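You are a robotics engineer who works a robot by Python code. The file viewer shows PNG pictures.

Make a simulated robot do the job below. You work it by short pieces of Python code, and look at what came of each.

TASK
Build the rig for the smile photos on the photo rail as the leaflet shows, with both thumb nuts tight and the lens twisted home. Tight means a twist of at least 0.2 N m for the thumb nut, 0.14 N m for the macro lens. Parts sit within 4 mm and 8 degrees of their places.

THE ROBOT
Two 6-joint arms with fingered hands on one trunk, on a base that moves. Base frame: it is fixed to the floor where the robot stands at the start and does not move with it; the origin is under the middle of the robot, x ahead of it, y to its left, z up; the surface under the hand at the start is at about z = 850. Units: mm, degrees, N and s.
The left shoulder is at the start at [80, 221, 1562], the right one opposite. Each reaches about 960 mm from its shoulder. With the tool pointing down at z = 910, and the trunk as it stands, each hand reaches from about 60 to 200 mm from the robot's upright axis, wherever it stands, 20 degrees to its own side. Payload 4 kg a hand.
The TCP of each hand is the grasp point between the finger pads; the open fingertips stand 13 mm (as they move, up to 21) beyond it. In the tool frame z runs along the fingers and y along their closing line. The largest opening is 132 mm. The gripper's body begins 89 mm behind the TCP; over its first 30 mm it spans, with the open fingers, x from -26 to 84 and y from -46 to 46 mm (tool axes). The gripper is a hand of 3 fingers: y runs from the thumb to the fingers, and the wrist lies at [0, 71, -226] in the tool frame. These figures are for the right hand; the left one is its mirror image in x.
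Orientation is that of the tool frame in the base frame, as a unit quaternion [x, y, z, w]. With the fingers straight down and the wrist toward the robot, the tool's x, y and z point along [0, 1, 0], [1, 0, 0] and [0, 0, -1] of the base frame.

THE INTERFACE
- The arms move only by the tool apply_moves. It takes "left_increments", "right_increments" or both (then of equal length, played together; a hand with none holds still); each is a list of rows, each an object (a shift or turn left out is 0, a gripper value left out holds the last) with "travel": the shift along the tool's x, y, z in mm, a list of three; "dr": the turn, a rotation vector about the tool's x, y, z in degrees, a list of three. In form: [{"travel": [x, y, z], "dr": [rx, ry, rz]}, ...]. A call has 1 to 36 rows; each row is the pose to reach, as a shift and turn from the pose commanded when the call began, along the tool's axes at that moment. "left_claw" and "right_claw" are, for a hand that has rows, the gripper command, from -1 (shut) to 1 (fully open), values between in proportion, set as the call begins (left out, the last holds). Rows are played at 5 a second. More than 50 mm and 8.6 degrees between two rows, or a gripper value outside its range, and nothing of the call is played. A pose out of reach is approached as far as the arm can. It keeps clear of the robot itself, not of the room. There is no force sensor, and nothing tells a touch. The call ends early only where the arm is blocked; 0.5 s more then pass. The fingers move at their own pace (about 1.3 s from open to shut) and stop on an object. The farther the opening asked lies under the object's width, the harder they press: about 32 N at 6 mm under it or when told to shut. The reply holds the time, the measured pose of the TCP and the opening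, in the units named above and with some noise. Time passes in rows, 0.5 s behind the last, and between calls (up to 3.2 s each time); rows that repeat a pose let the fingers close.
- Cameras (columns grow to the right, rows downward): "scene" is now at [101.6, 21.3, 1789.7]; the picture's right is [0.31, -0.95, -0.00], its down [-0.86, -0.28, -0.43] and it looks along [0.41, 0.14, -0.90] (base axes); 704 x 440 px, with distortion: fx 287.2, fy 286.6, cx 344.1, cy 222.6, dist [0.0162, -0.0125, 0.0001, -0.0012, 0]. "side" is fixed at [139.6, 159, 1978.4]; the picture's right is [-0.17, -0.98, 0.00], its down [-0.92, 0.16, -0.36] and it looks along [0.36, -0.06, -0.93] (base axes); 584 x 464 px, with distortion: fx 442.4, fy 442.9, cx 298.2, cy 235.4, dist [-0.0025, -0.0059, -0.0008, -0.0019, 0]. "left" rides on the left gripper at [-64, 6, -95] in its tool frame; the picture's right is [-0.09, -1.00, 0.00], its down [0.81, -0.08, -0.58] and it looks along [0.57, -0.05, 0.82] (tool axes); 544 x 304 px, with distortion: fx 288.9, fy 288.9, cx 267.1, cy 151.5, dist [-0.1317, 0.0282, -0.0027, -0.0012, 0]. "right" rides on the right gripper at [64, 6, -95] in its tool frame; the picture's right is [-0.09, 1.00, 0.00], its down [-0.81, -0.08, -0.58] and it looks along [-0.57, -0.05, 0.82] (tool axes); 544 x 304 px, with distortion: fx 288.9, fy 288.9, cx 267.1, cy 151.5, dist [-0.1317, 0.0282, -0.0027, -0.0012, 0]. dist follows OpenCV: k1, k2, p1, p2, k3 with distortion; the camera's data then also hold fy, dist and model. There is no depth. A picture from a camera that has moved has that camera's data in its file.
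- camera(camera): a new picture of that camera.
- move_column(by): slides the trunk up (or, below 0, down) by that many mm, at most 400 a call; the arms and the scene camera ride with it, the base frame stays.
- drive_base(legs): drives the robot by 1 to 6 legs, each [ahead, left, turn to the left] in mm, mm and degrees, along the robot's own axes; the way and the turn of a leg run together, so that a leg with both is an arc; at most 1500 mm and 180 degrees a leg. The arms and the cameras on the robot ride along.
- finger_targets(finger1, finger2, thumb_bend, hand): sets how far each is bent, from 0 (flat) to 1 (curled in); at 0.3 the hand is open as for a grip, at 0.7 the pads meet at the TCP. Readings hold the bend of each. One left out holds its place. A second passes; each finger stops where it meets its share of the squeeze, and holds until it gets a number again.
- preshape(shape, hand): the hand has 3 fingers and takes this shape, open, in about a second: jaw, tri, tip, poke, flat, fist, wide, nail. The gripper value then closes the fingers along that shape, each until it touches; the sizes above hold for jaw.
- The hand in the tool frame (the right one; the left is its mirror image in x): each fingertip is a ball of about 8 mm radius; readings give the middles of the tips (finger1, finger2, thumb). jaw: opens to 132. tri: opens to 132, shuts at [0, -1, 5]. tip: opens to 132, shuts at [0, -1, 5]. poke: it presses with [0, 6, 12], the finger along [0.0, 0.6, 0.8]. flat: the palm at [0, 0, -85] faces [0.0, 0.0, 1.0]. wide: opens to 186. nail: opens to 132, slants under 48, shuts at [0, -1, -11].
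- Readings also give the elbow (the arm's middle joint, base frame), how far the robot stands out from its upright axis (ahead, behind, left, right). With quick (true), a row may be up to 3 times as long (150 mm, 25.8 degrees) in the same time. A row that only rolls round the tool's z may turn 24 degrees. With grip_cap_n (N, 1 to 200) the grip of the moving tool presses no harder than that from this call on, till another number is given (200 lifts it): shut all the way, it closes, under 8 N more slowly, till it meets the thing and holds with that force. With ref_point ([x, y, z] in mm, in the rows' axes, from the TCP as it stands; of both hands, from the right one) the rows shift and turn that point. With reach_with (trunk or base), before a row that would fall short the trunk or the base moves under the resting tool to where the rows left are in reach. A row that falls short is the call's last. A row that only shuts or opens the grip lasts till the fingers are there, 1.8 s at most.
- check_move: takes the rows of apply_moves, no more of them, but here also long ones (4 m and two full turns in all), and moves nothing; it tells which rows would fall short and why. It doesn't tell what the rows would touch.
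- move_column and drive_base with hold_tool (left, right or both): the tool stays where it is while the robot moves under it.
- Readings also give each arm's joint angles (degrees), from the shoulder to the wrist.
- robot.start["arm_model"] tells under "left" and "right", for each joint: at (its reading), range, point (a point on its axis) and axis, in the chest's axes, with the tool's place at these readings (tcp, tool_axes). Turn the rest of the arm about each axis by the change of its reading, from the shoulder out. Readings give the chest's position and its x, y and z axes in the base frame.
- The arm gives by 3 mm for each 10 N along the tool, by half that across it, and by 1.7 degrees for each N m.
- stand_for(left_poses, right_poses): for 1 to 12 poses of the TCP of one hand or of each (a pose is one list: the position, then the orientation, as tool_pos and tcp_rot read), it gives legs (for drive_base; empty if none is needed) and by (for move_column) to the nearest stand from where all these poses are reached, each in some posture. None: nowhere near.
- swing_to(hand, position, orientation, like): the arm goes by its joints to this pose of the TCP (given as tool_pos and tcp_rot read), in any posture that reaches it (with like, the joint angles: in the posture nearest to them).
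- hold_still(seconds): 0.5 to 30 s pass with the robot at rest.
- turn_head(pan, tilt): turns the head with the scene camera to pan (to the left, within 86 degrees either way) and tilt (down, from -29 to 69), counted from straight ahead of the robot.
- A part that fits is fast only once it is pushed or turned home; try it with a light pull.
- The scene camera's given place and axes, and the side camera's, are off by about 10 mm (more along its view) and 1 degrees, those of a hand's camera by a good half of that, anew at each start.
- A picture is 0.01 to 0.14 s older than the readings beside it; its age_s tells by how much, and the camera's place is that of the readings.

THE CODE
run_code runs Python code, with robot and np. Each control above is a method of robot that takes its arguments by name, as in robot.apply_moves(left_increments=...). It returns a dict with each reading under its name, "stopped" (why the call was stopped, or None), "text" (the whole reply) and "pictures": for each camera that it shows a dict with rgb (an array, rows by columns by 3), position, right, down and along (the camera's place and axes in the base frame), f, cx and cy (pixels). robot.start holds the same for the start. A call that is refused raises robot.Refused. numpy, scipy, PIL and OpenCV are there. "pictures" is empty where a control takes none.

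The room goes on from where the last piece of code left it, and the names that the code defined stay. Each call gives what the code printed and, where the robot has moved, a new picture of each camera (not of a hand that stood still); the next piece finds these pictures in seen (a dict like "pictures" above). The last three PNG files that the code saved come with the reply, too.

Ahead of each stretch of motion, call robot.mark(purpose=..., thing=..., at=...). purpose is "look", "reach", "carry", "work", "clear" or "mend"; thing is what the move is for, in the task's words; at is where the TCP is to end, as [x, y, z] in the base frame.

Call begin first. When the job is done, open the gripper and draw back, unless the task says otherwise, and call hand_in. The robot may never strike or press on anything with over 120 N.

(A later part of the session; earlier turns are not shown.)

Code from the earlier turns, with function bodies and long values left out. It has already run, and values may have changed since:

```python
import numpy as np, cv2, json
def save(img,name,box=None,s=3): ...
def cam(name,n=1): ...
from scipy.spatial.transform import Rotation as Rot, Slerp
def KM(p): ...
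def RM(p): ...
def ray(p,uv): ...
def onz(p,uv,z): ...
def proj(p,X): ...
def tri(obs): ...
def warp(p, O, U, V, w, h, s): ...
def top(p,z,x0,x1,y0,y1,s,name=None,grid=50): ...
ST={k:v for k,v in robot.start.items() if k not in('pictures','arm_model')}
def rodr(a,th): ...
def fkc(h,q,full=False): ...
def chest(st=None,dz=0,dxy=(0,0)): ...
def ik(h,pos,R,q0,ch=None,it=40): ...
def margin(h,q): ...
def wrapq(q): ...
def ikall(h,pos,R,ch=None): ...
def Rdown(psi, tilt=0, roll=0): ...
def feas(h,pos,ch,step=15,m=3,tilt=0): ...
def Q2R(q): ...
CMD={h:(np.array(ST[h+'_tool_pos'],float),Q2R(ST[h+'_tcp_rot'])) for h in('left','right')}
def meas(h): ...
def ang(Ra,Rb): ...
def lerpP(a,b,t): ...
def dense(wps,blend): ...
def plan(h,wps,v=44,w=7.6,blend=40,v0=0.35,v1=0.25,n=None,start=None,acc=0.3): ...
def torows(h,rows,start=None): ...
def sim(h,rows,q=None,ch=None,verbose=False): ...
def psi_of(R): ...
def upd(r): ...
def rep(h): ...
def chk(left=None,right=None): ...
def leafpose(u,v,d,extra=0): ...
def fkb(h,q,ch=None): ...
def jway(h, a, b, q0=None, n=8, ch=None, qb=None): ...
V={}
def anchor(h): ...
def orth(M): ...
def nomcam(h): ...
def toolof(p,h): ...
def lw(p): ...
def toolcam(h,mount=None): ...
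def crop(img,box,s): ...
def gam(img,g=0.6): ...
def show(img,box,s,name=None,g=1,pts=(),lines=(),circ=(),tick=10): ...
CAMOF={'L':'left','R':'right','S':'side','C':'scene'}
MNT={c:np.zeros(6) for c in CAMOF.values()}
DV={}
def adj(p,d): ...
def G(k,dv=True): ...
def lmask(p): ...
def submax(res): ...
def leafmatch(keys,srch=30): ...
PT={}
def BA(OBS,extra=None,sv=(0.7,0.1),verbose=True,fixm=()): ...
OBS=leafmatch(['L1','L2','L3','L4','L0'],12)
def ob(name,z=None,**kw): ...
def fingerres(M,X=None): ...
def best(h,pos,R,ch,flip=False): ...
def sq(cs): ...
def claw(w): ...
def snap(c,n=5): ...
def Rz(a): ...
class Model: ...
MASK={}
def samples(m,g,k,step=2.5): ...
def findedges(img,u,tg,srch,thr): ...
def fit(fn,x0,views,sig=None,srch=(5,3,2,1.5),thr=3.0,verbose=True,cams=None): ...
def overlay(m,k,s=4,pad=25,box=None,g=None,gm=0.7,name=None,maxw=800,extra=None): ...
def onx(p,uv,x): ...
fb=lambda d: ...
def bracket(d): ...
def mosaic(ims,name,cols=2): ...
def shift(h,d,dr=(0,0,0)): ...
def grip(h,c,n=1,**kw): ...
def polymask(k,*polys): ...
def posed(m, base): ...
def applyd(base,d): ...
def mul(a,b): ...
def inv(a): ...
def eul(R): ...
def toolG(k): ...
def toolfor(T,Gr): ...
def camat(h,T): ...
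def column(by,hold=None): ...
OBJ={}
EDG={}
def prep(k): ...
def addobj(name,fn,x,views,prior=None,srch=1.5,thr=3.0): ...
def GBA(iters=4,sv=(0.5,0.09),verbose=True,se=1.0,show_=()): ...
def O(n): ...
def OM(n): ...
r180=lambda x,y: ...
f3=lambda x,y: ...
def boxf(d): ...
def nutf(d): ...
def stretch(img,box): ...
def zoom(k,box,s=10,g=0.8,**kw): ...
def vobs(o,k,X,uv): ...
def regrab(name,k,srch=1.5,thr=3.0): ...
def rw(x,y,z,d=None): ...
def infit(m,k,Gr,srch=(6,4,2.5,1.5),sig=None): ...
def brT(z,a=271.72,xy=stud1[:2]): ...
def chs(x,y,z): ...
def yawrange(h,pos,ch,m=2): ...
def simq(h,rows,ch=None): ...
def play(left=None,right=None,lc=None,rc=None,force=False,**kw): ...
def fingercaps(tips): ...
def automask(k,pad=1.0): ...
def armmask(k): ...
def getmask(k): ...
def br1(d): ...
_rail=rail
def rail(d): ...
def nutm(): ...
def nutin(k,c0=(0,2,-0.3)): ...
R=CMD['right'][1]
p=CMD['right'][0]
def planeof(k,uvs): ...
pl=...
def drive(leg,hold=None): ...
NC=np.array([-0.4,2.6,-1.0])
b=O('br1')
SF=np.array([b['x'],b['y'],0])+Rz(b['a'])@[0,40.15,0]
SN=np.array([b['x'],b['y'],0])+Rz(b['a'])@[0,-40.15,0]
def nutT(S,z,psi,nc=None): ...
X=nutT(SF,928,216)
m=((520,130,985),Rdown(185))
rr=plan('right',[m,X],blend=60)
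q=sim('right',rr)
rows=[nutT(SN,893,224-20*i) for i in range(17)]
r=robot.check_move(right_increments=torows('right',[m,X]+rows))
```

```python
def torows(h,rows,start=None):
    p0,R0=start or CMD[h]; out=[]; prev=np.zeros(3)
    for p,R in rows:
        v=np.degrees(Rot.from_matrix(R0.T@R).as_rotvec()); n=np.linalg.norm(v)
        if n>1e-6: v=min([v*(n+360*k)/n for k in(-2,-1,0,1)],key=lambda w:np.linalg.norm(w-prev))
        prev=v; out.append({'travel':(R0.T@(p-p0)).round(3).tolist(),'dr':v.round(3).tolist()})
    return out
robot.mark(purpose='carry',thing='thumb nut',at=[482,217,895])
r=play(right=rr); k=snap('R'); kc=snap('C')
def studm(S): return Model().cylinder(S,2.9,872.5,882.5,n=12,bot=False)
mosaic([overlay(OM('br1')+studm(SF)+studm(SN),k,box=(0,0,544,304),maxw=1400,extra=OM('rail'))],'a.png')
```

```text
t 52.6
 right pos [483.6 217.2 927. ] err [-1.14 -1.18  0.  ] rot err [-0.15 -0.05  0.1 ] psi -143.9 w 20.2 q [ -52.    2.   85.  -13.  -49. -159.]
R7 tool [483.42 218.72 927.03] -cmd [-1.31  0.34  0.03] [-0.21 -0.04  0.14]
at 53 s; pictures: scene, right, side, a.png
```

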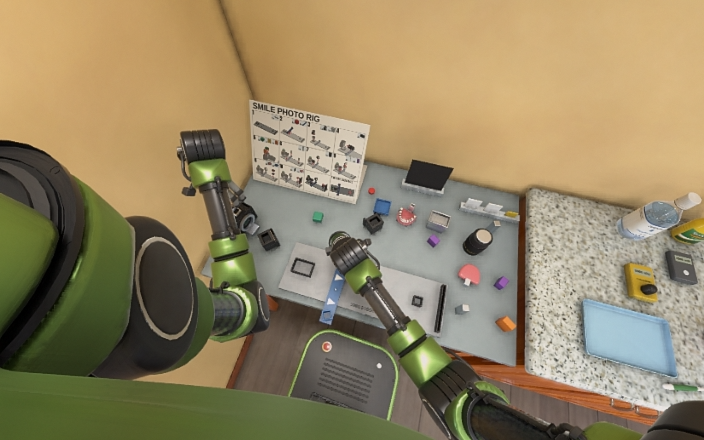

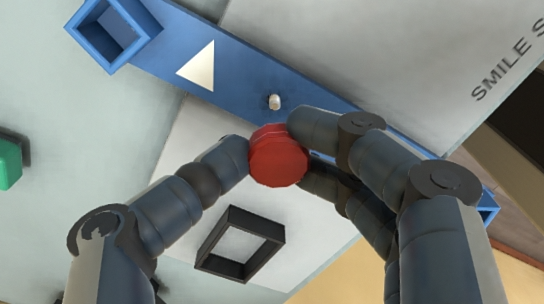

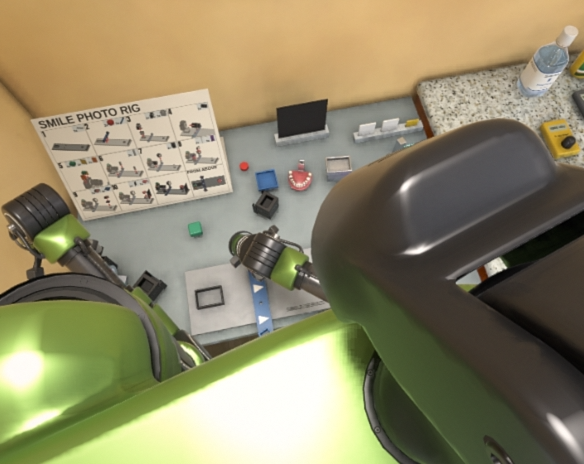

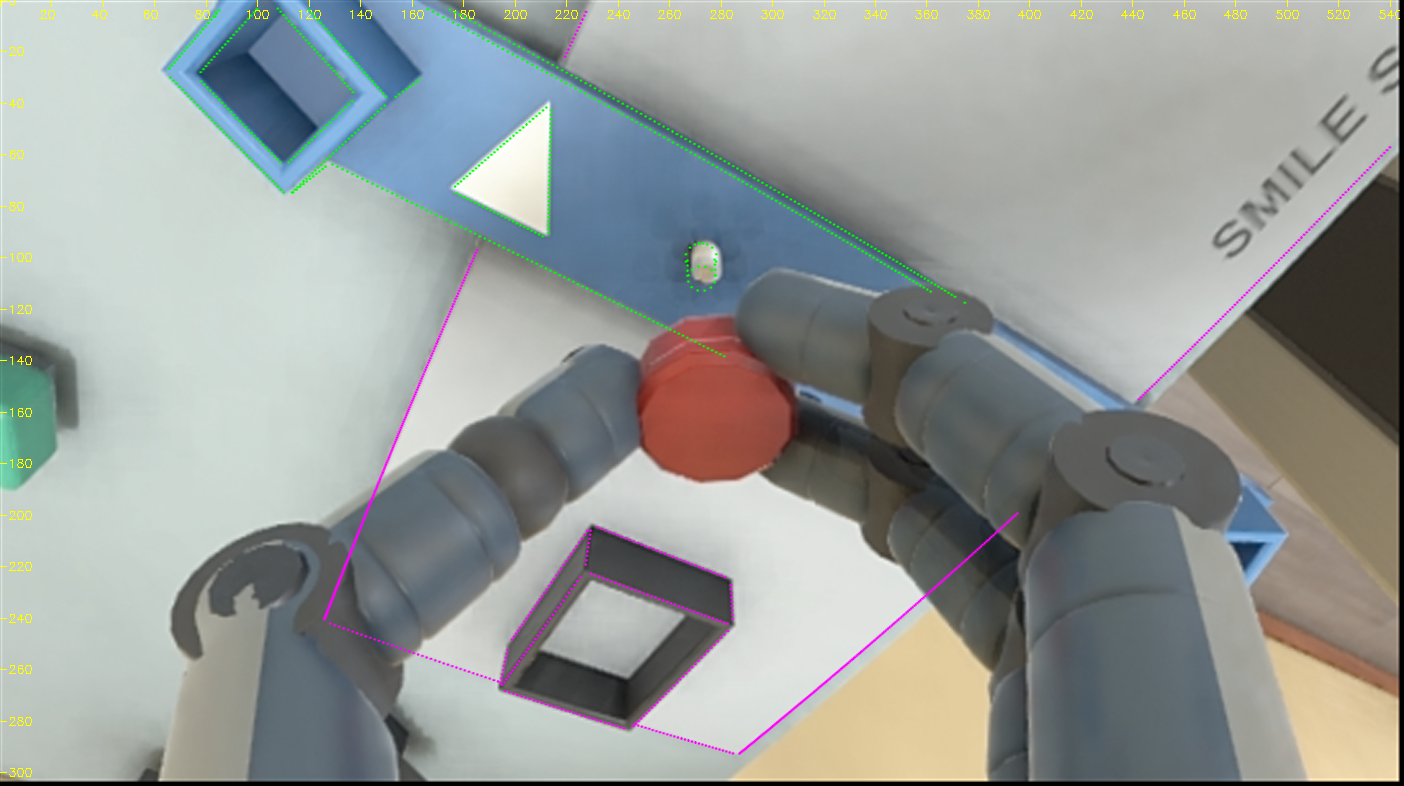

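```python
def maskout(k,poly):
    m=getmask(k).copy(); cv2.fillPoly(m,[np.array(poly,np.int32)],0); MASK[k]=m
maskout('R7',[[245,120],[312,120],[312,190],[245,190]])
def studf(d): return Model().cylinder((d['x'],d['y']),d['r'],d['z0'],d['z1']-0.8,n=12,bot=False,top=False).circle((d['x'],d['y']),d['r']-0.8,d['z1'],10)
for sr in(2,1.5):
    regrab('br1','R7',sr); regrab('rail','R7',sr); GBA(2,verbose=False)
ob('sF',R7=(274.3,106.3),L11=(496.8,66.5),L10=(477.8,58.3),L8=(470.5,158.6)); OBS.pop('stud1',None)
GBA(2,show_=['br1','rail']); print(PT['sF'],toolG('R7')[0]-CMD['right'][0])
def nutm(d=dict(R=12.9,rt=11.6,ch=1.5,h=13,ph=0)):
    m=Model(); t=np.radians(d['ph'])+np.arange(12)*np.pi/6
    ring=lambda r,z:[[r*np.cos(a),r*np.sin(a),z] for a in t]
    m.poly(ring(d['rt'],0)); m.poly(ring(d['R'],-d['ch'])); m.poly(ring(d['R'],-d['h'])); m.ocyl.append((np.array([0,0,-d['h']]),np.array([0,0,-d['ch']]),d['R']*0.97)); m.ocyl.append((np.array([0,0,-d['h']]),np.array([0,0,0.]),d['rt']*0.97))
    return m
V['R7b']=V['R7']; DV['R7b']=DV['R7']; MASK['R7b']=polymask('R7b',[[285,100],[330,100],[330,150],[300,146],[287,130]],[[230,120],[247,130],[246,175],[230,190]])
Tt=toolG('R7'); fn=lambda d:nutm(d).moved(Tt[0]+Tt[1]@[d['x'],d['y'],d['z']],Tt[1]@np.diag([1,-1,-1]))
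best_=None
for ph in(0,10,20): d=fit(fn,dict(x=-1,y=2,z=-1,R=12.9,rt=11.6,ch=1.5,h=13,ph=ph),['R7b'],srch=(3,2,1.5,1),sig={'z':0.3,'ch':0.3})
mosaic([overlay(fn(d),'R7b',s=8,pad=10),zoom('R7',(255,85,295,125),12,pts=[proj(G('R7'),PT['sF'])]),zoom('R4',(240,110,320,195),7)],'a.png',3)
```

```text
left [-4.86 -2.83  9.   -0.15  0.09  0.12] +- [0.28 0.45 0.56 0.06 0.05 0.06]
right [-1.66 -4.81 -0.63  0.2   0.22 -0.57] +- [0.41 0.5  0.61 0.08 0.09 0.07]
side [ 2.64 -8.5  -6.77 -0.41 -0.44 -0.44] +- [3.2  4.64 1.21 0.22 0.15 0.05]
scene [ 1.43 -4.49  7.93  0.39 -0.28 -0.17] +- [3.62 3.58 1.5  0.21 0.21 0.1 ]
worst [(('nutR', 'R2'), np.float64(0.57)), (('br0', 'C4'), np.float64(0.44)), (('p2', 'R2'), np.float64(0.42)), (('p2', 'R0'), np.float64(0.36))]
br1 x=442.31(0.28) y=215.63(0.31) z=872.67(0.63) a=271.76(0.07)
rail x=441.66(0.29) y=214.80(0.01) a=271.79(0.05) x0=-184.86(0.35) x1=350.07(0.41) w=168.63(0.16) zt=850.96(0.61) z=864.46(0.62) mx=259.44(0.46) mo=28.36(0.16) mh=884.18(0.69) bx=332.41(0.41) bw=12.42(0.18) bl=148.60(0.45) bh=885.88(0.68) cx=-127.27(0.33) cl=67.63(0.23) cw=48.05(0.17) ch=882.60(0.62)
[481.77 216.2  882.18] [-1.45  0.59  0.01]
x=-1.82(0.27) y=2.45(0.11) z=-1.00(0.30) R=13.75(0.13) rt=12.73(0.13) ch=1.41(0.21) h=10.21(0.55) ph=-9.07(2.55) | n {'R7b': (83, 101)} med 0.39
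x=-1.68(0.26) y=2.54(0.12) z=-1.00(0.30) R=13.85(0.15) rt=12.74(0.11) ch=1.46(0.21) h=9.20(0.64) ph=16.26(2.61) | n {'R7b': (87, 103)} med 0.42
x=-1.82(0.27) y=2.51(0.10) z=-1.00(0.30) R=13.57(0.13) rt=12.63(0.13) ch=1.37(0.22) h=13.68(0.96) ph=18.58(2.58) | n {'R7b': (79, 102)} med 0.32
at 53 s; pictures: a.png
```

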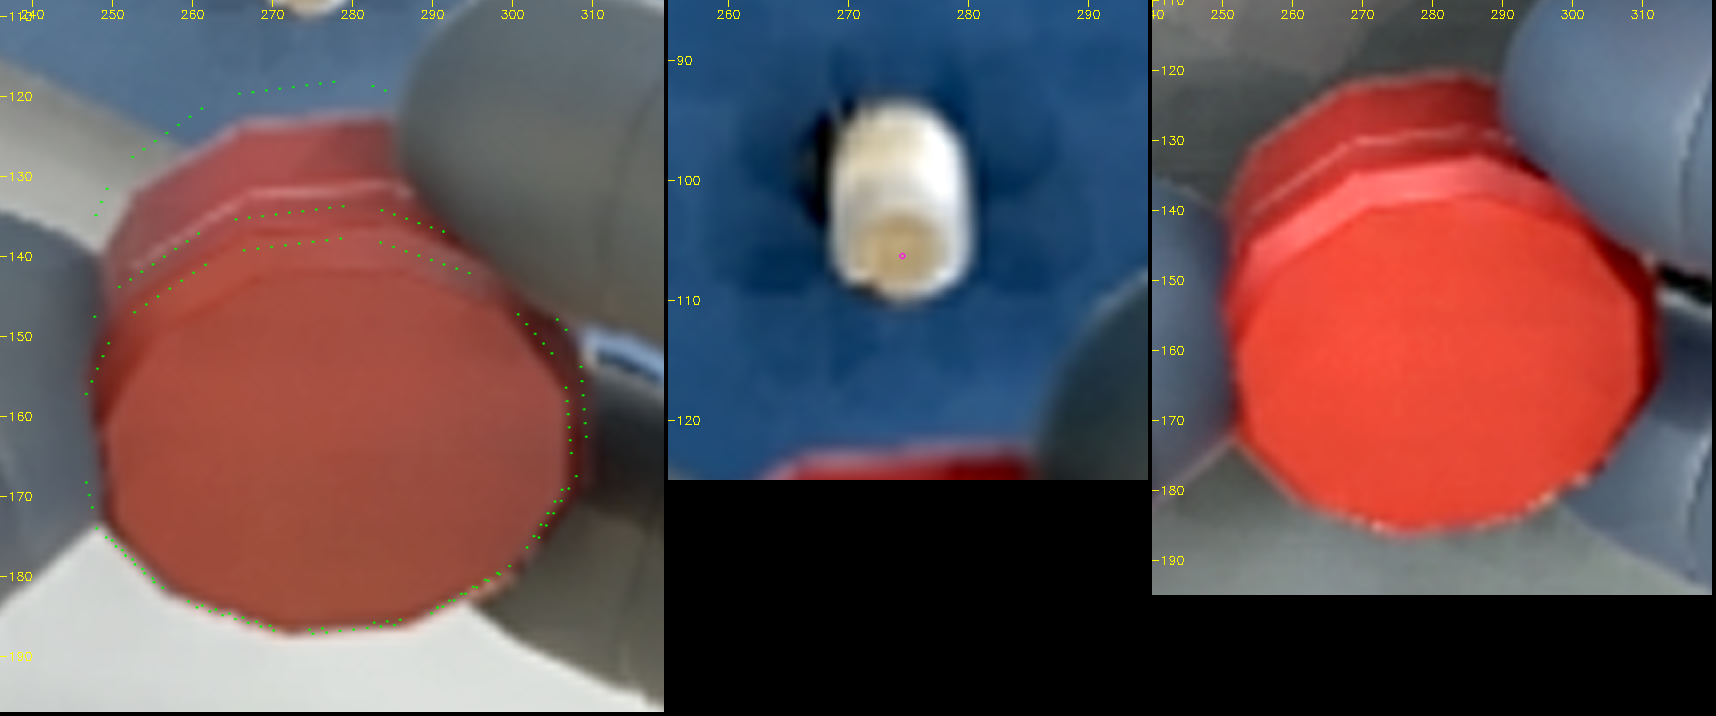

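```python
pc=adj(toolcam('right'),MNT['right'])
def ontool(uv,z,h='right'):
    p=adj(toolcam(h),MNT[h]); return onz(p,np.array(uv,float),z)
for z in(-1,0,1,2):
    a=ontool([(277,141.3),(277,187),(248.7,165),(307,163)],z); b=ontool([(280,138.5),(279,185.5),(251.7,162),(310,160.5)],z)
    print(z,'R7',(a[0,0]+a[1,0])/2,(a[2,1]+a[3,1])/2,a[0,0]-a[1,0],a[3,1]-a[2,1],'R4',(b[0,0]+b[1,0])/2,(b[2,1]+b[3,1])/2)
print(mul(inv(toolG('R4')),(np.array([O('nutR')['x'],O('nutR')['y'],O('nutR')['z1']]),np.eye(3)))[0],ST['right_fingertips'])
```

```text
-1 R7 -2.5612132237838523 3.0207810313434464 23.07219447173 23.32885713007636 R4 -1.5912858675238724 4.30408110443153
0 R7 -3.334941977845883 3.001977886894278 23.32367082445291 23.583130988224276 R4 -2.3544428576274683 4.2992653430301555
1 R7 -4.108670731907907 2.98317474244511 23.575147177175836 23.83740484637219 R4 -3.11759984773105 4.29444958162878
2 R7 -4.882399485969945 2.9643715979959424 23.82662352989876 24.091678704520106 R4 -3.8807568378346353 4.289633820227405
[-0.84  3.16  0.76] [[12.2, 14.5, 3.7], [-12.6, 16.4, 3.0], [-0.6, -14.4, 1.3]]
at 53 s; pictures: none, as the robot has not moved
```

```python
shift('right',(-1.3,0.4,0),(-0.2,0,0.1))
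NC=np.array([-2.0,3.0,-1.5]); SF=np.array([481.8,216.2,0])
X=nutT(SF,895,216); m=nutT(SF,905,216)
r=play(right=plan('right',[m,X],v=12,blend=4)); k=snap('R'); print(ST['right_fingertips'])
mosaic([zoom(k,(230,100,330,200),7)],'a.png',3)
```

```text
t 54.5
 right pos [486.9 217.  893.9] err [1.5  0.65 0.4 ] rot err [ 0.31  0.1  -0.  ] psi -144.0 w 20.0 q [ -51.    3.   78.  -14.  -43. -158.]
R8 tool [486.   217.94 894.23] -cmd [0.6  1.6  0.73] [ 0.29  0.14 -0.01]
[[12.2, 14.5, 3.7], [-12.6, 16.4, 3.0], [-0.6, -14.4, 1.3]]
at 54 s; pictures: scene, right, side, a.png
```

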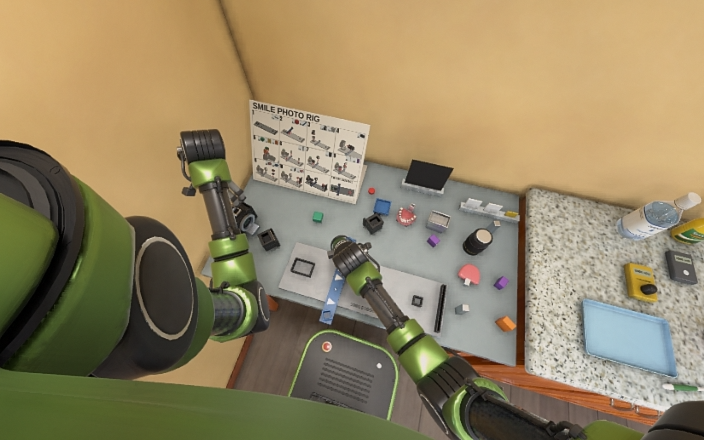

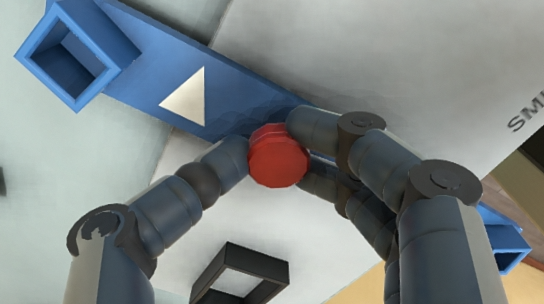

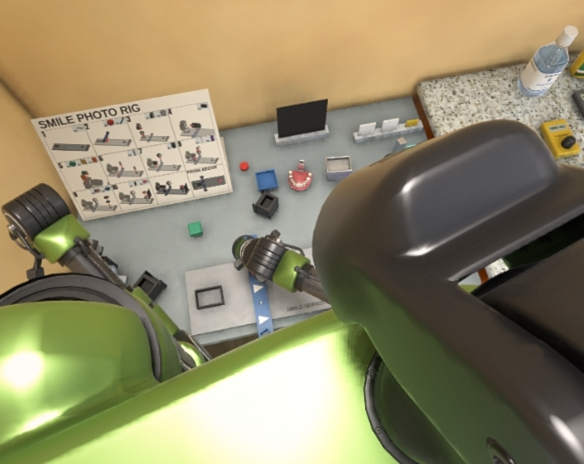

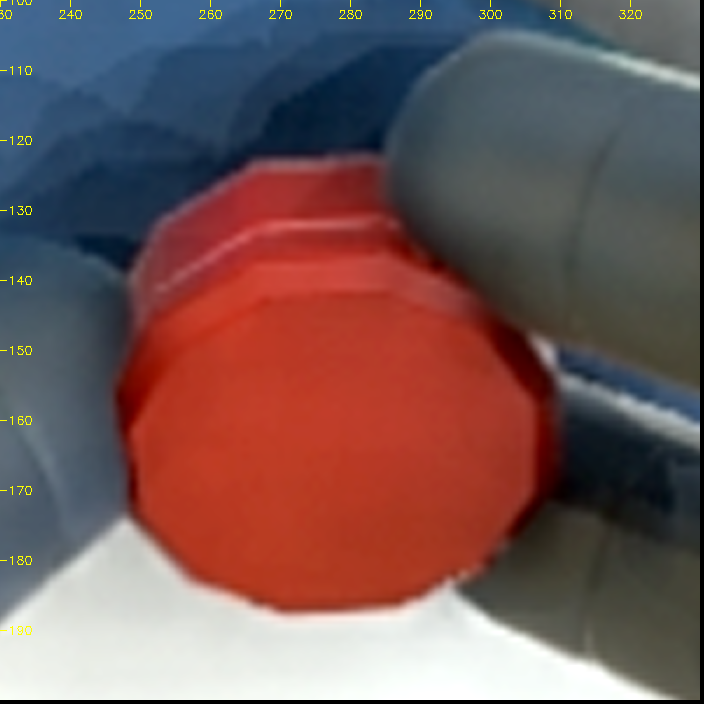

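```python
def locate(k,objs,srch=(3,1.5),quiet=False):
    DV.setdefault(k,np.zeros(6)); c=CAMOF[k[0]]
    for sr in srch:
        for o in objs: regrab(o,k,sr)
        dat=[]
        for o in objs:
            if (o,k) in EDG:
                I,T,e,nr=EDG.pop((o,k)); Sg=OM(o).segs(G(k)['position']); dat.append((Sg[I,0]+(Sg[I,1]-Sg[I,0])*T[:,None],e,nr))
        X,e,nr=[np.concatenate(a) for a in zip(*dat)]
        f=lambda d:((proj(adj(V[k],MNT[c]+d),X)-e)*nr).sum(1); sg=np.array([.7]*3+[.12]*3)
        for it in range(4):
            d=DV[k]; r0=f(d); J=np.array([(f(d+1e-3*np.eye(6)[j])-r0)/1e-3 for j in range(6)]).T; w=1/(1+(r0/(0.3*sr))**2)
            DV[k]=d-np.linalg.solve(J.T@(J*w[:,None])+np.diag(1/sg**2),J.T@(w*r0)+d/sg**2)
    T=toolG(k); cm=V[k]['cmd']
    if not quiet: print(' located',k,T[0],'-cmd',T[0]-cm[0],np.degrees(Rot.from_matrix(T[1]@cm[1].T).as_rotvec()),'n',len(X),'med %.2f'%np.median(np.abs(f(DV[k]))))
    return T
NUTPOLY=[[243,118],[312,118],[312,192],[243,192]]
maskout('R8',NUTPOLY); T=locate('R8',['br1','rail']); print(T[0]+T[1]@NC)
e=T[0]-CMD['right'][0]; shift('right',(e[0]*0.8,e[1]*0.8,0))
r=play(right=plan('right',[nutT(SF,891,216)],v=4)); k=snap('R'); print(ST['right_fingertips']); maskout(k,NUTPOLY); T=locate(k,['br1','rail']); print(T[0]+T[1]@NC)
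mosaic([zoom(k,(230,100,330,200),6)],'a.png',3)
```

```text
located R8 [485.6  217.3  893.32] -cmd [ 0.2   0.96 -0.18] [0.32 0.08 0.06] n 619 med 0.22
[482.   217.15 894.82]
t 55.2
 right pos [486.5 216.5 893.9] err [1.1  0.15 4.4 ] rot err [0.46 0.15 0.15] psi -143.8 w 20.3 q [ -51.    3.   77.  -14.  -42. -158.]
R9 tool [485.67 216.83 893.91] -cmd [0.27 0.48 4.41] [0.42 0.2  0.07]
[[11.5, 14.8, 2.8], [-12.1, 15.7, 3.1], [-0.6, -14.4, 1.3]]
 located R9 [485.63 217.12 892.55] -cmd [0.22 0.78 3.05] [0.47 0.08 0.06] n 620 med 0.22
[482.03 216.96 894.05]
at 55 s; pictures: scene, side, a.png
```

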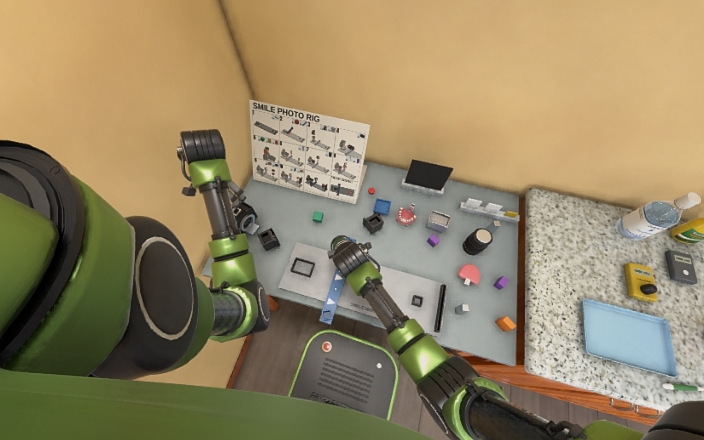

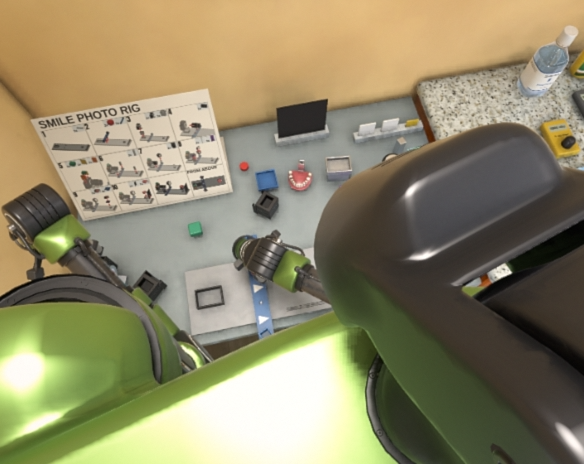

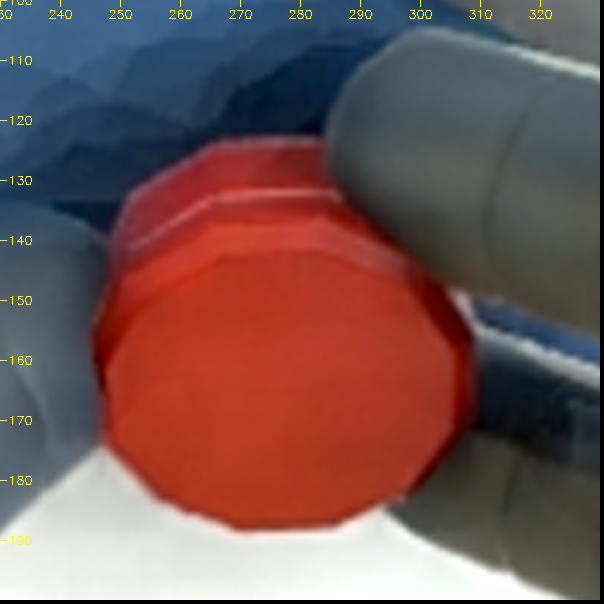

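```python
def roll(S,z0,z1,a0,a1,step=14,nc=None):
    n=int(np.ceil(abs(a1-a0)/step))+1; w=np.minimum(1,np.minimum(0.5+0.5*np.arange(n),0.5+0.5*np.arange(n)[::-1])); u=np.cumsum(w)/w.sum()
    return [nutT(S,z0+(z1-z0)*t,a0+(a1-a0)*t,nc) for t in u]
def nutlook(n=3):
    k=snap('R',n); maskout(k,NUTPOLY); T=locate(k,['br1','rail']); print('  nut',T[0]+T[1]@NC,ST['right_fingertips']); return k
robot.mark(purpose='work',thing='thumb nut',at=[482,216,888])
rows=roll(SF,891,890.5,216,60)
try: r=play(right=rows)
except robot.Refused as e:
    print('refused',e); r=play(right=rows,quick=True)
k=nutlook(); mosaic([zoom(k,(230,100,330,200),6)],'a.png',3)
```

```text
t 58.4
 right pos [478.9 214.2 887.5] err [ 0.33 -0.4  -1.5 ] rot err [-0.2  -0.3  -0.49] psi 59.5 w 20.4 q [ -51.   29.   40.   -6. -108.   -9.]
R10 tool [479.3  213.5  887.67] -cmd [ 0.73 -1.1  -1.33] [-0.12 -0.23 -0.43]
 located R10 [479.99 213.75 887.88] -cmd [ 1.42 -0.85 -1.12] [-0.19 -0.32 -0.24] n 372 med 0.15
  nut [483.22 215.34 889.39] [[11.5, 14.8, 2.8], [-13.0, 16.0, 3.7], [-0.6, -14.4, 1.3]]
at 58 s; pictures: scene, right, side, a.png
```

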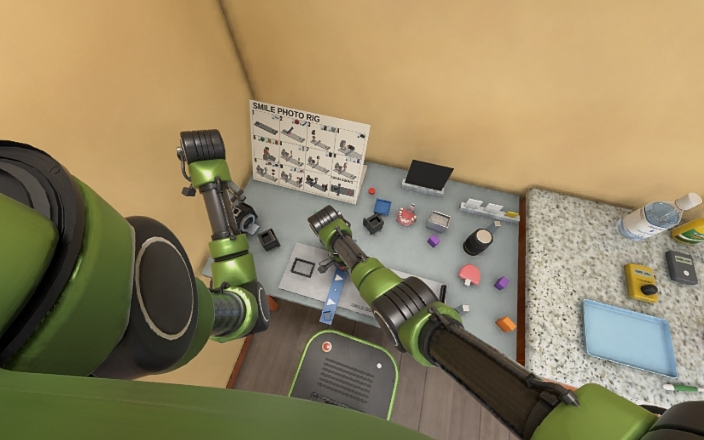

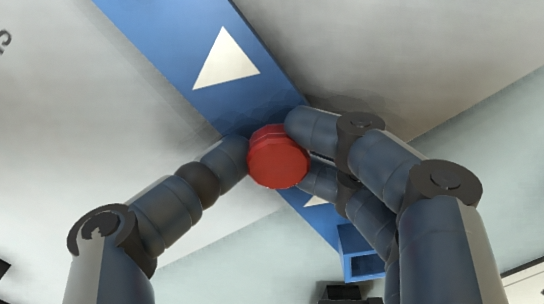

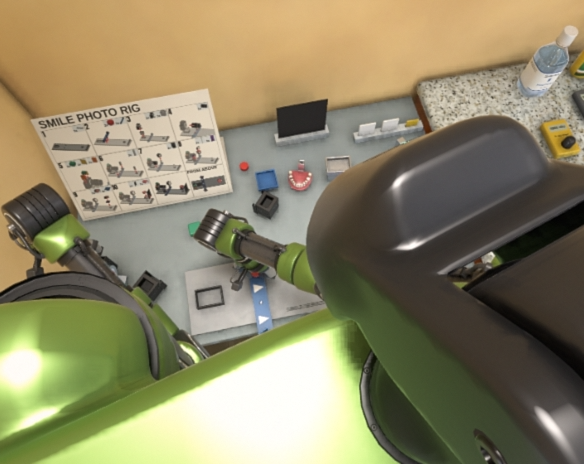

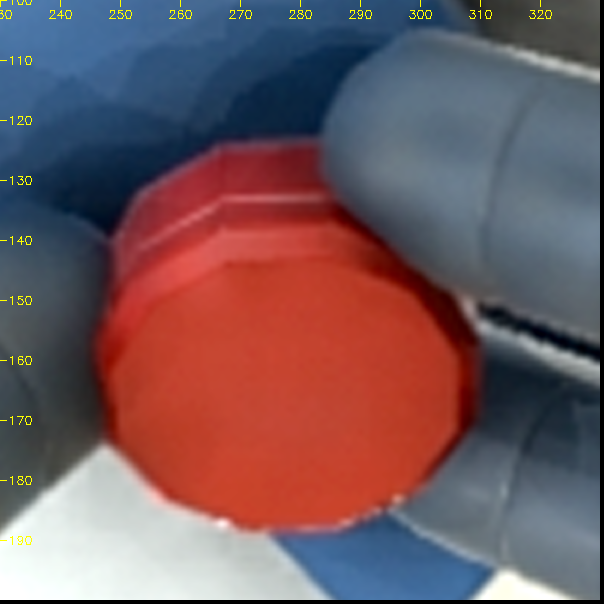

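```python
NC=np.array([-0.7,3.0,-3.2])
rows=roll(SF,891,887.5,60,-20)
r=play(right=rows)
k=nutlook(); mosaic([zoom(k,(230,100,330,200),6)],'a.png',3)
```

```text
t 60.4
 right pos [478.8 218.7 887.2] err [-0.42  0.82  2.9 ] rot err [ 0.31  0.36 -0.11] psi -20.1 w 20.2 q [-41.  21.  53.  35. -94.  58.]
R11 tool [478.8  218.15 887.33] -cmd [-0.42  0.26  3.03] [ 0.24  0.36 -0.08]
 located R11 [479.11 216.75 886.21] -cmd [-0.11 -1.14  1.91] [0.13 0.4  0.  ] n 900 med 0.21
  nut [481.71 215.06 889.39] [[12.5, 13.8, 3.1], [-12.3, 15.6, 3.5], [-0.6, -14.4, 1.3]]
at 60 s; pictures: scene, right, side, a.png
```

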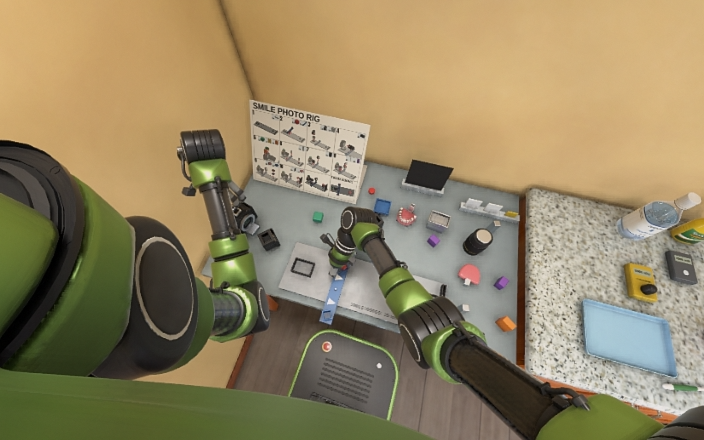

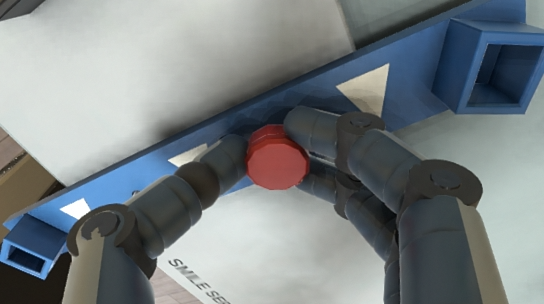

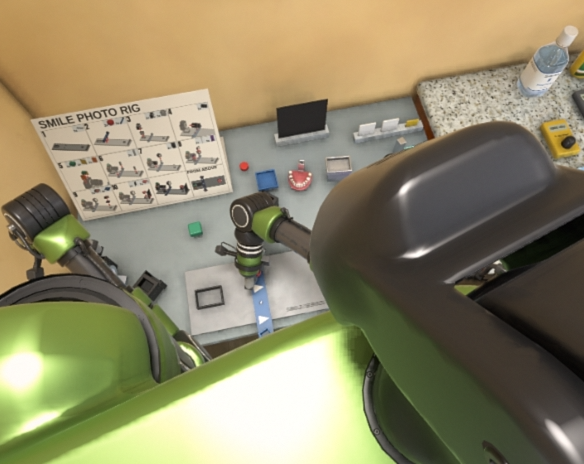

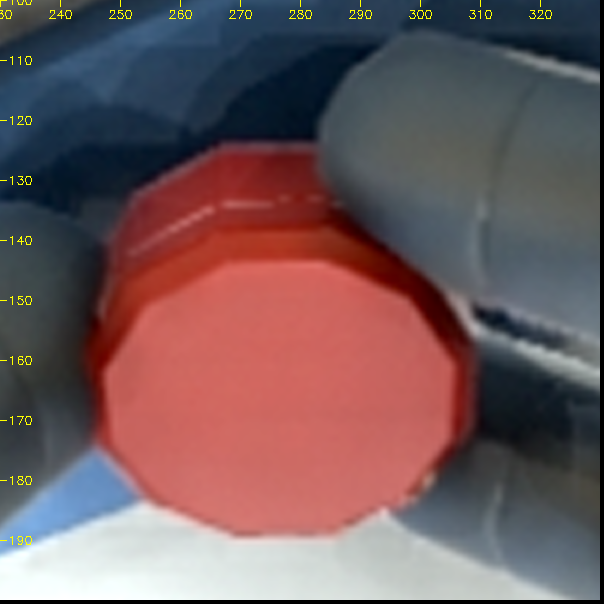

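```python
NC=np.array([-0.4,2.8,-3.2]); SF=np.array([482.0,215.9,0])
rows=roll(SF,887.5,887,-20,-108)
r=play(right=rows)
k=nutlook(); mosaic([zoom(k,(230,100,330,200),6)],'a.png',3)
```

```text
t 62.7
 right pos [483.7 218.6 886.3] err [0.45 0.16 2.5 ] rot err [ 0.49  0.15 -0.3 ] psi -108.3 w 20.2 q [-45.   4.  75.  25. -45. 141.]
R12 tool [483.07 218.9  887.09] -cmd [-0.18  0.46  3.29] [ 0.52  0.07 -0.26]
 located R12 [482.23 218.43 886.23] -cmd [-1.01 -0.01  2.43] [ 0.68  0.04 -0.1 ] n 514 med 0.20
  nut [480.99 215.85 889.4 ] [[12.5, 13.8, 3.1], [-12.0, 14.8, 3.5], [-0.3, -15.6, 3.0]]
at 63 s; pictures: scene, right, side, a.png
```

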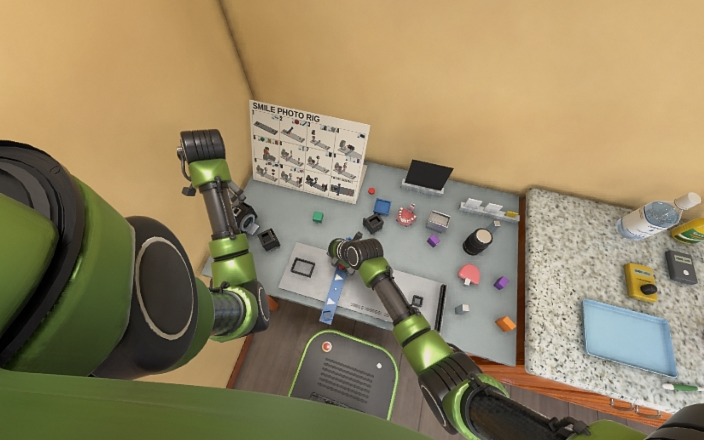

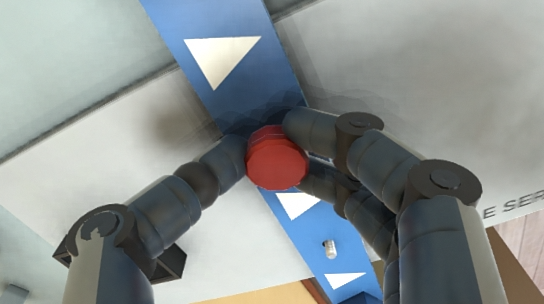

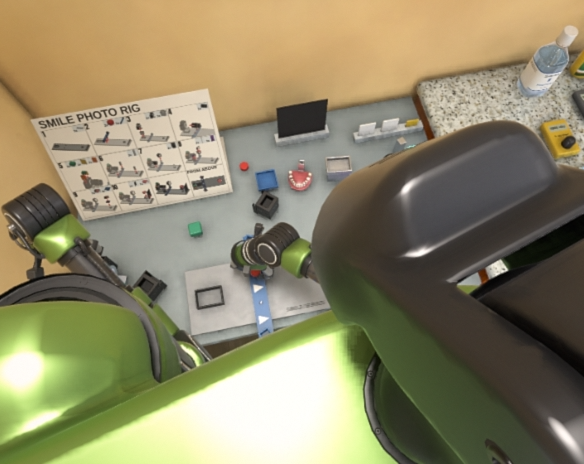

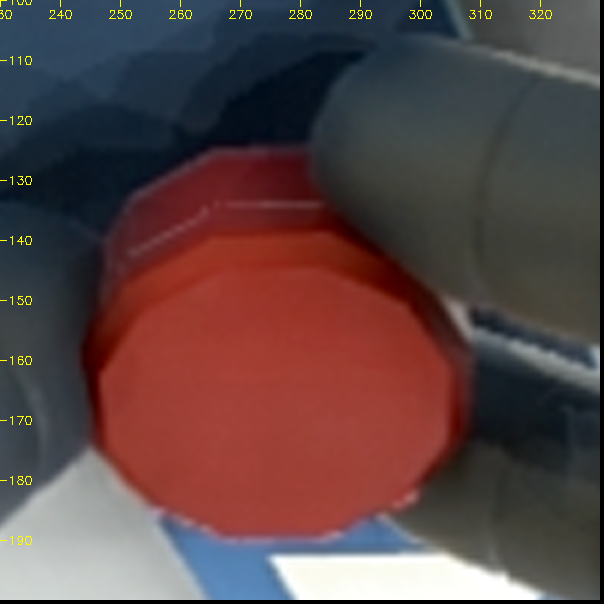

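```python
p,R=CMD['right']; up=nutT(SF,891.5,-108)
rows=[nutT(SF,889.5,-108),nutT(SF,890.5,-108),up]+roll(SF,891.5,892.5,-108,216,step=21)
r=play(right=rows,rc=claw(40))
k=snap('R'); maskout(k,NUTPOLY); T=locate(k,['br1','rail']); print(ST['right_fingertips'])
mosaic([zoom(k,(220,100,340,200),7)],'a.png',3)
```

```text
t 67.1
 right pos [485.3 215.5 888.4] err [ 0.8  -1.72 -0.9 ] rot err [ 0.1  -0.05 -0.26] psi -144.3 w 39.6 q [ -51.    3.   77.  -15.  -42. -157.]
R13 tool [485.09 215.55 888.6 ] -cmd [ 0.59 -1.67 -0.7 ] [ 0.07  0.04 -0.21]
 located R13 [485.2  215.4  888.92] -cmd [ 0.7  -1.82 -0.38] [ 0.09  0.06 -0.25] n 249 med 0.73
[[12.2, 28.0, 5.3], [-11.4, 27.9, 4.3], [-0.5, -28.9, 3.6]]
at 67 s; pictures: scene, right, side, a.png
```

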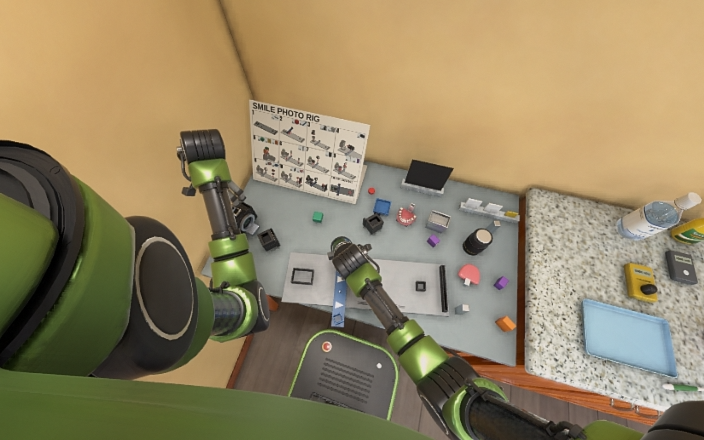

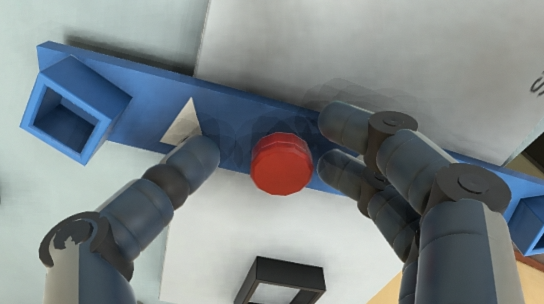

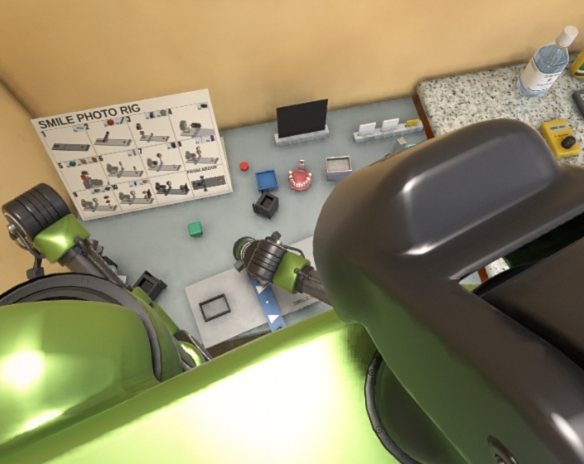

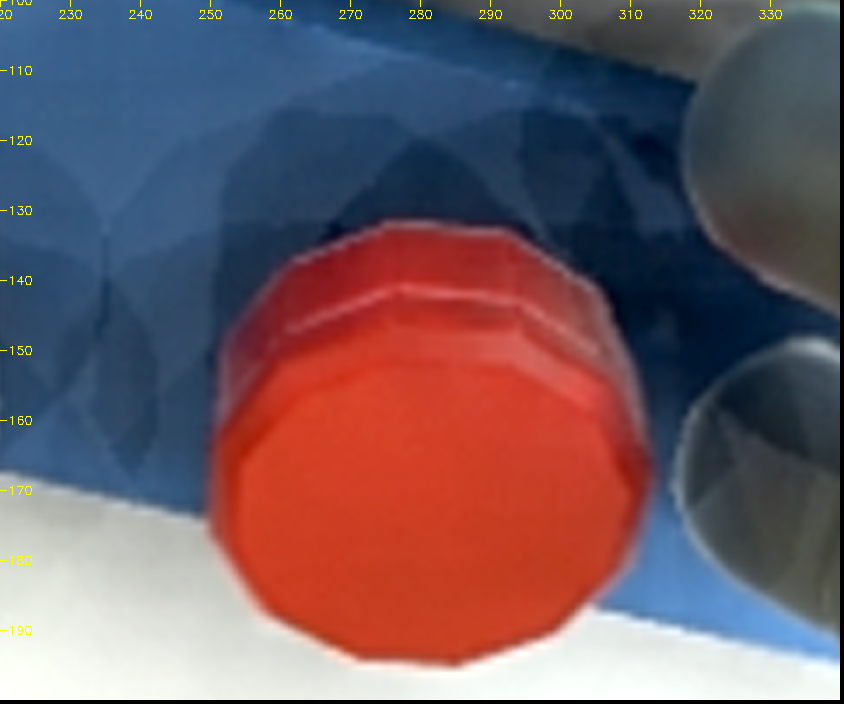

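```python
kc=snap('C'); ks=snap('S'); kl=snap('L')
RL=dict(O('rail')); B1=dict(O('br1'))
Trail0=(np.array([RL['x'],RL['y'],0]),Rz(RL['a']))
mRail=(_rail(RL)+br1(B1)).moved(*inv(Trail0))     # rail with bracket in the rail's frame
def railf(d): return mRail.moved((d['x'],d['y'],0),Rz(d['a']))
DV['R13']=np.zeros(6)
x=fit(railf,dict(x=440,y=208,a=283.5),['R13',kc],srch=(10,6,4,2,1.5))
T1=(np.array([x['x'],x['y'],0]),Rz(x['a'])); D_=mul(T1,inv(Trail0)); print('pivot',np.linalg.solve(np.eye(2)-D_[1][:2,:2],D_[0][:2]),'stud now',D_[0]+D_[1]@SF)
mosaic([overlay(railf(x),'R13',box=(0,0,544,304),maxw=900),overlay(railf(x),kc,maxw=800),overlay(railf(x),kl,box=(0,0,300,150),maxw=800)],'a.png')
```

```text
L16 tool [ 510.    562.87 1100.3 ] -cmd [-0.67 -0.04  0.54] [-0.01  0.02 -0.04]
x=439.48(0.04) y=208.42(0.05) a=283.62(0.03) | n {'R13': (670, 710), 'C12': (305, 306)} med 0.53
pivot [471.36 201.12] stud now [478.74 217.77   0.  ]
at 67 s; pictures: a.png
```

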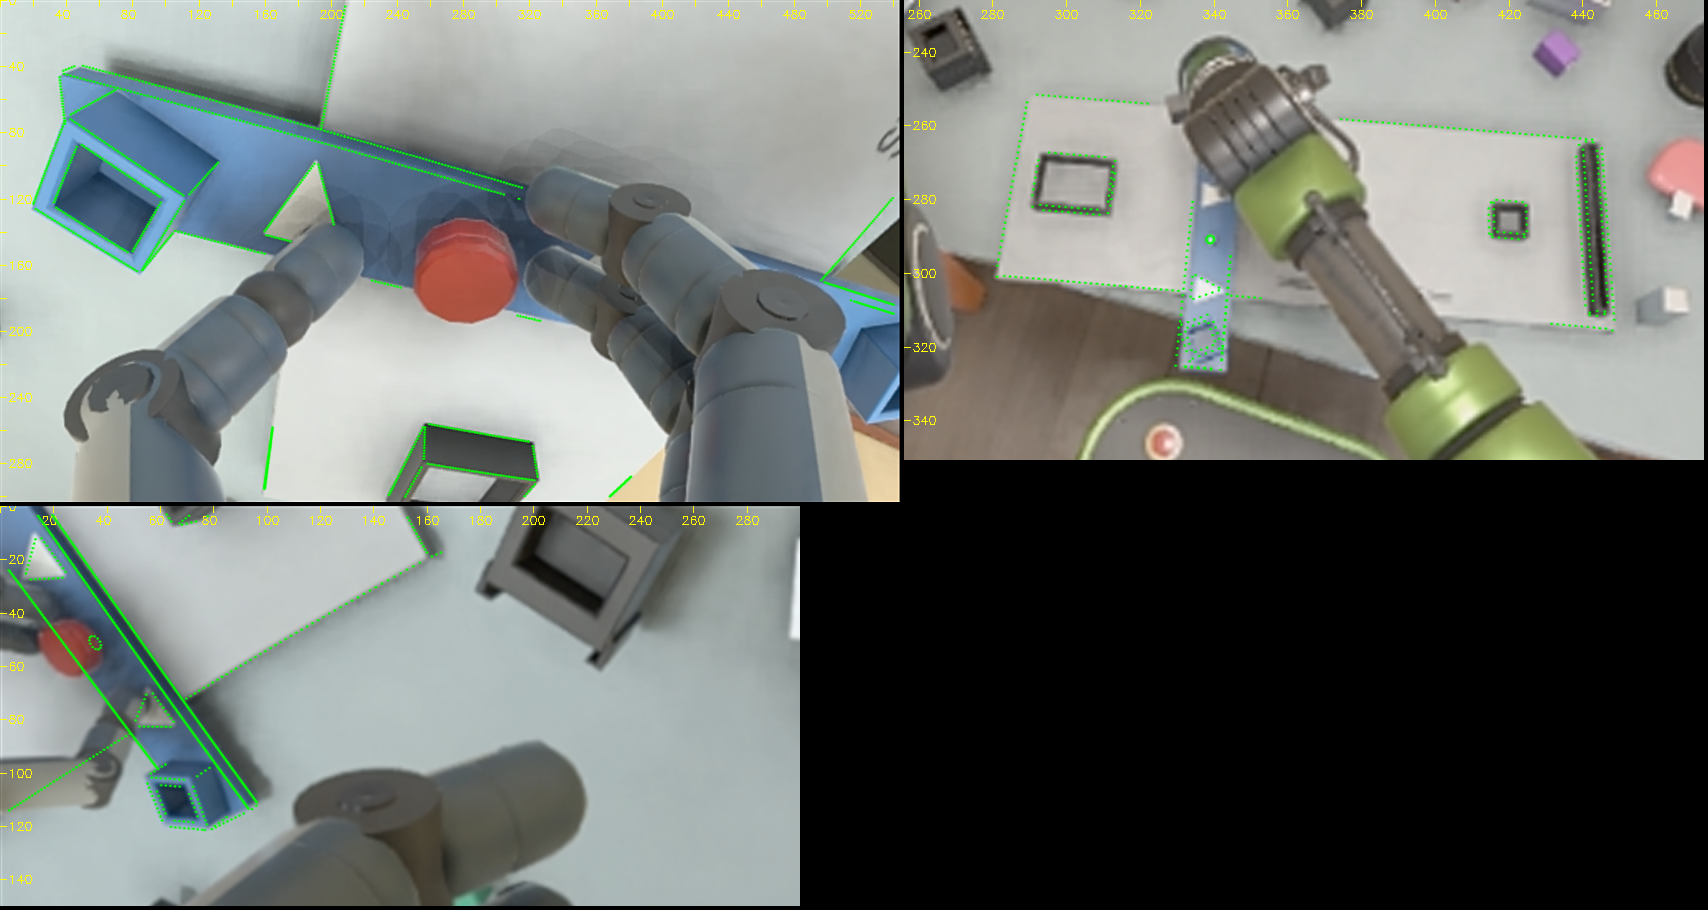

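```python
OBJ_OLD={o:OBJ[o] for o in('rail','br1')}
OBJ['rig']=[railf,dict(x),{}]
def riglocal(T0,Pw): return (inv(T0)[0]+inv(T0)[1]@Pw)
SFl=riglocal(Trail0,np.array([482.0,215.9,0])); SNl=riglocal(Trail0,np.array([482.0,215.9,0])-Rz(271.78)@[0,80.3,0]); print(SFl,SNl)
def rigT(): d=O('rig'); return np.array([d['x'],d['y'],0]),Rz(d['a'])
def rg(p): T=rigT(); return T[0]+T[1]@np.array(p,float)
def refit_rig(views,srch=(4,2,1.5),cmdw=True):
    OBJ['rig'][1]=fit(railf,O('rig'),views,srch=srch)
maskout('R13',[[245,128],[316,128],[316,198],[245,198]]); refit_rig(['R13']); T=locate('R13',['rig'])
g=G('R13'); S_=rg(SFl); print(S_)
for z in(886,888,890,892):
    a=onz(g,np.array([(282,151.3),(280.5,195.0),(253.7,172),(310.2,172)]),z); c=np.linalg.lstsq(np.c_[2*a[:,:2],np.ones(4)],(a[:,:2]**2).sum(1),rcond=None)[0]; print(z,c[:2],np.sqrt(c[2]+c[:2]@c[:2]))
# bottom rim on the near side
for z in(873,875,877,879): print('bottom rim',z,np.linalg.norm(onz(g,(284,132.3),z)[:2]-S_[:2]))
for z in(884,886,888): print('chamfer ring',z,np.linalg.norm(onz(g,(285,147),z)[:2]-S_[:2]))
mosaic([zoom('L16',(0,20,70,80),9),zoom('R3',(235,70,305,140),8),zoom('L5',(180,225,235,275),10)],'a.png',3)
```

```text
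[ 0.16 40.36  0.  ] [  0.15 -39.94   0.  ]
x=439.50(0.04) y=208.48(0.05) a=283.61(0.03) | n {'R13': (666, 707)} med 0.49
 located R13 [485.08 215.61 888.41] -cmd [ 0.58 -1.61 -0.89] [ 0.2   0.02 -0.22] n 669 med 0.47
[478.76 217.83   0.  ]
886 [475.58 221.34] 12.057684142632782
888 [476.54 219.98] 11.803696330427675
890 [477.5  218.63] 11.549708518260932
892 [478.47 217.27] 11.295720706062994
bottom rim 873 8.63393201160636
bottom rim 875 9.7985709854311
bottom rim 877 10.975814284928013
bottom rim 879 12.16200228429246
chamfer ring 884 8.345865227538656
chamfer ring 886 9.65001230050413
chamfer ring 888 10.969440286511988
at 67 s; pictures: a.png
```

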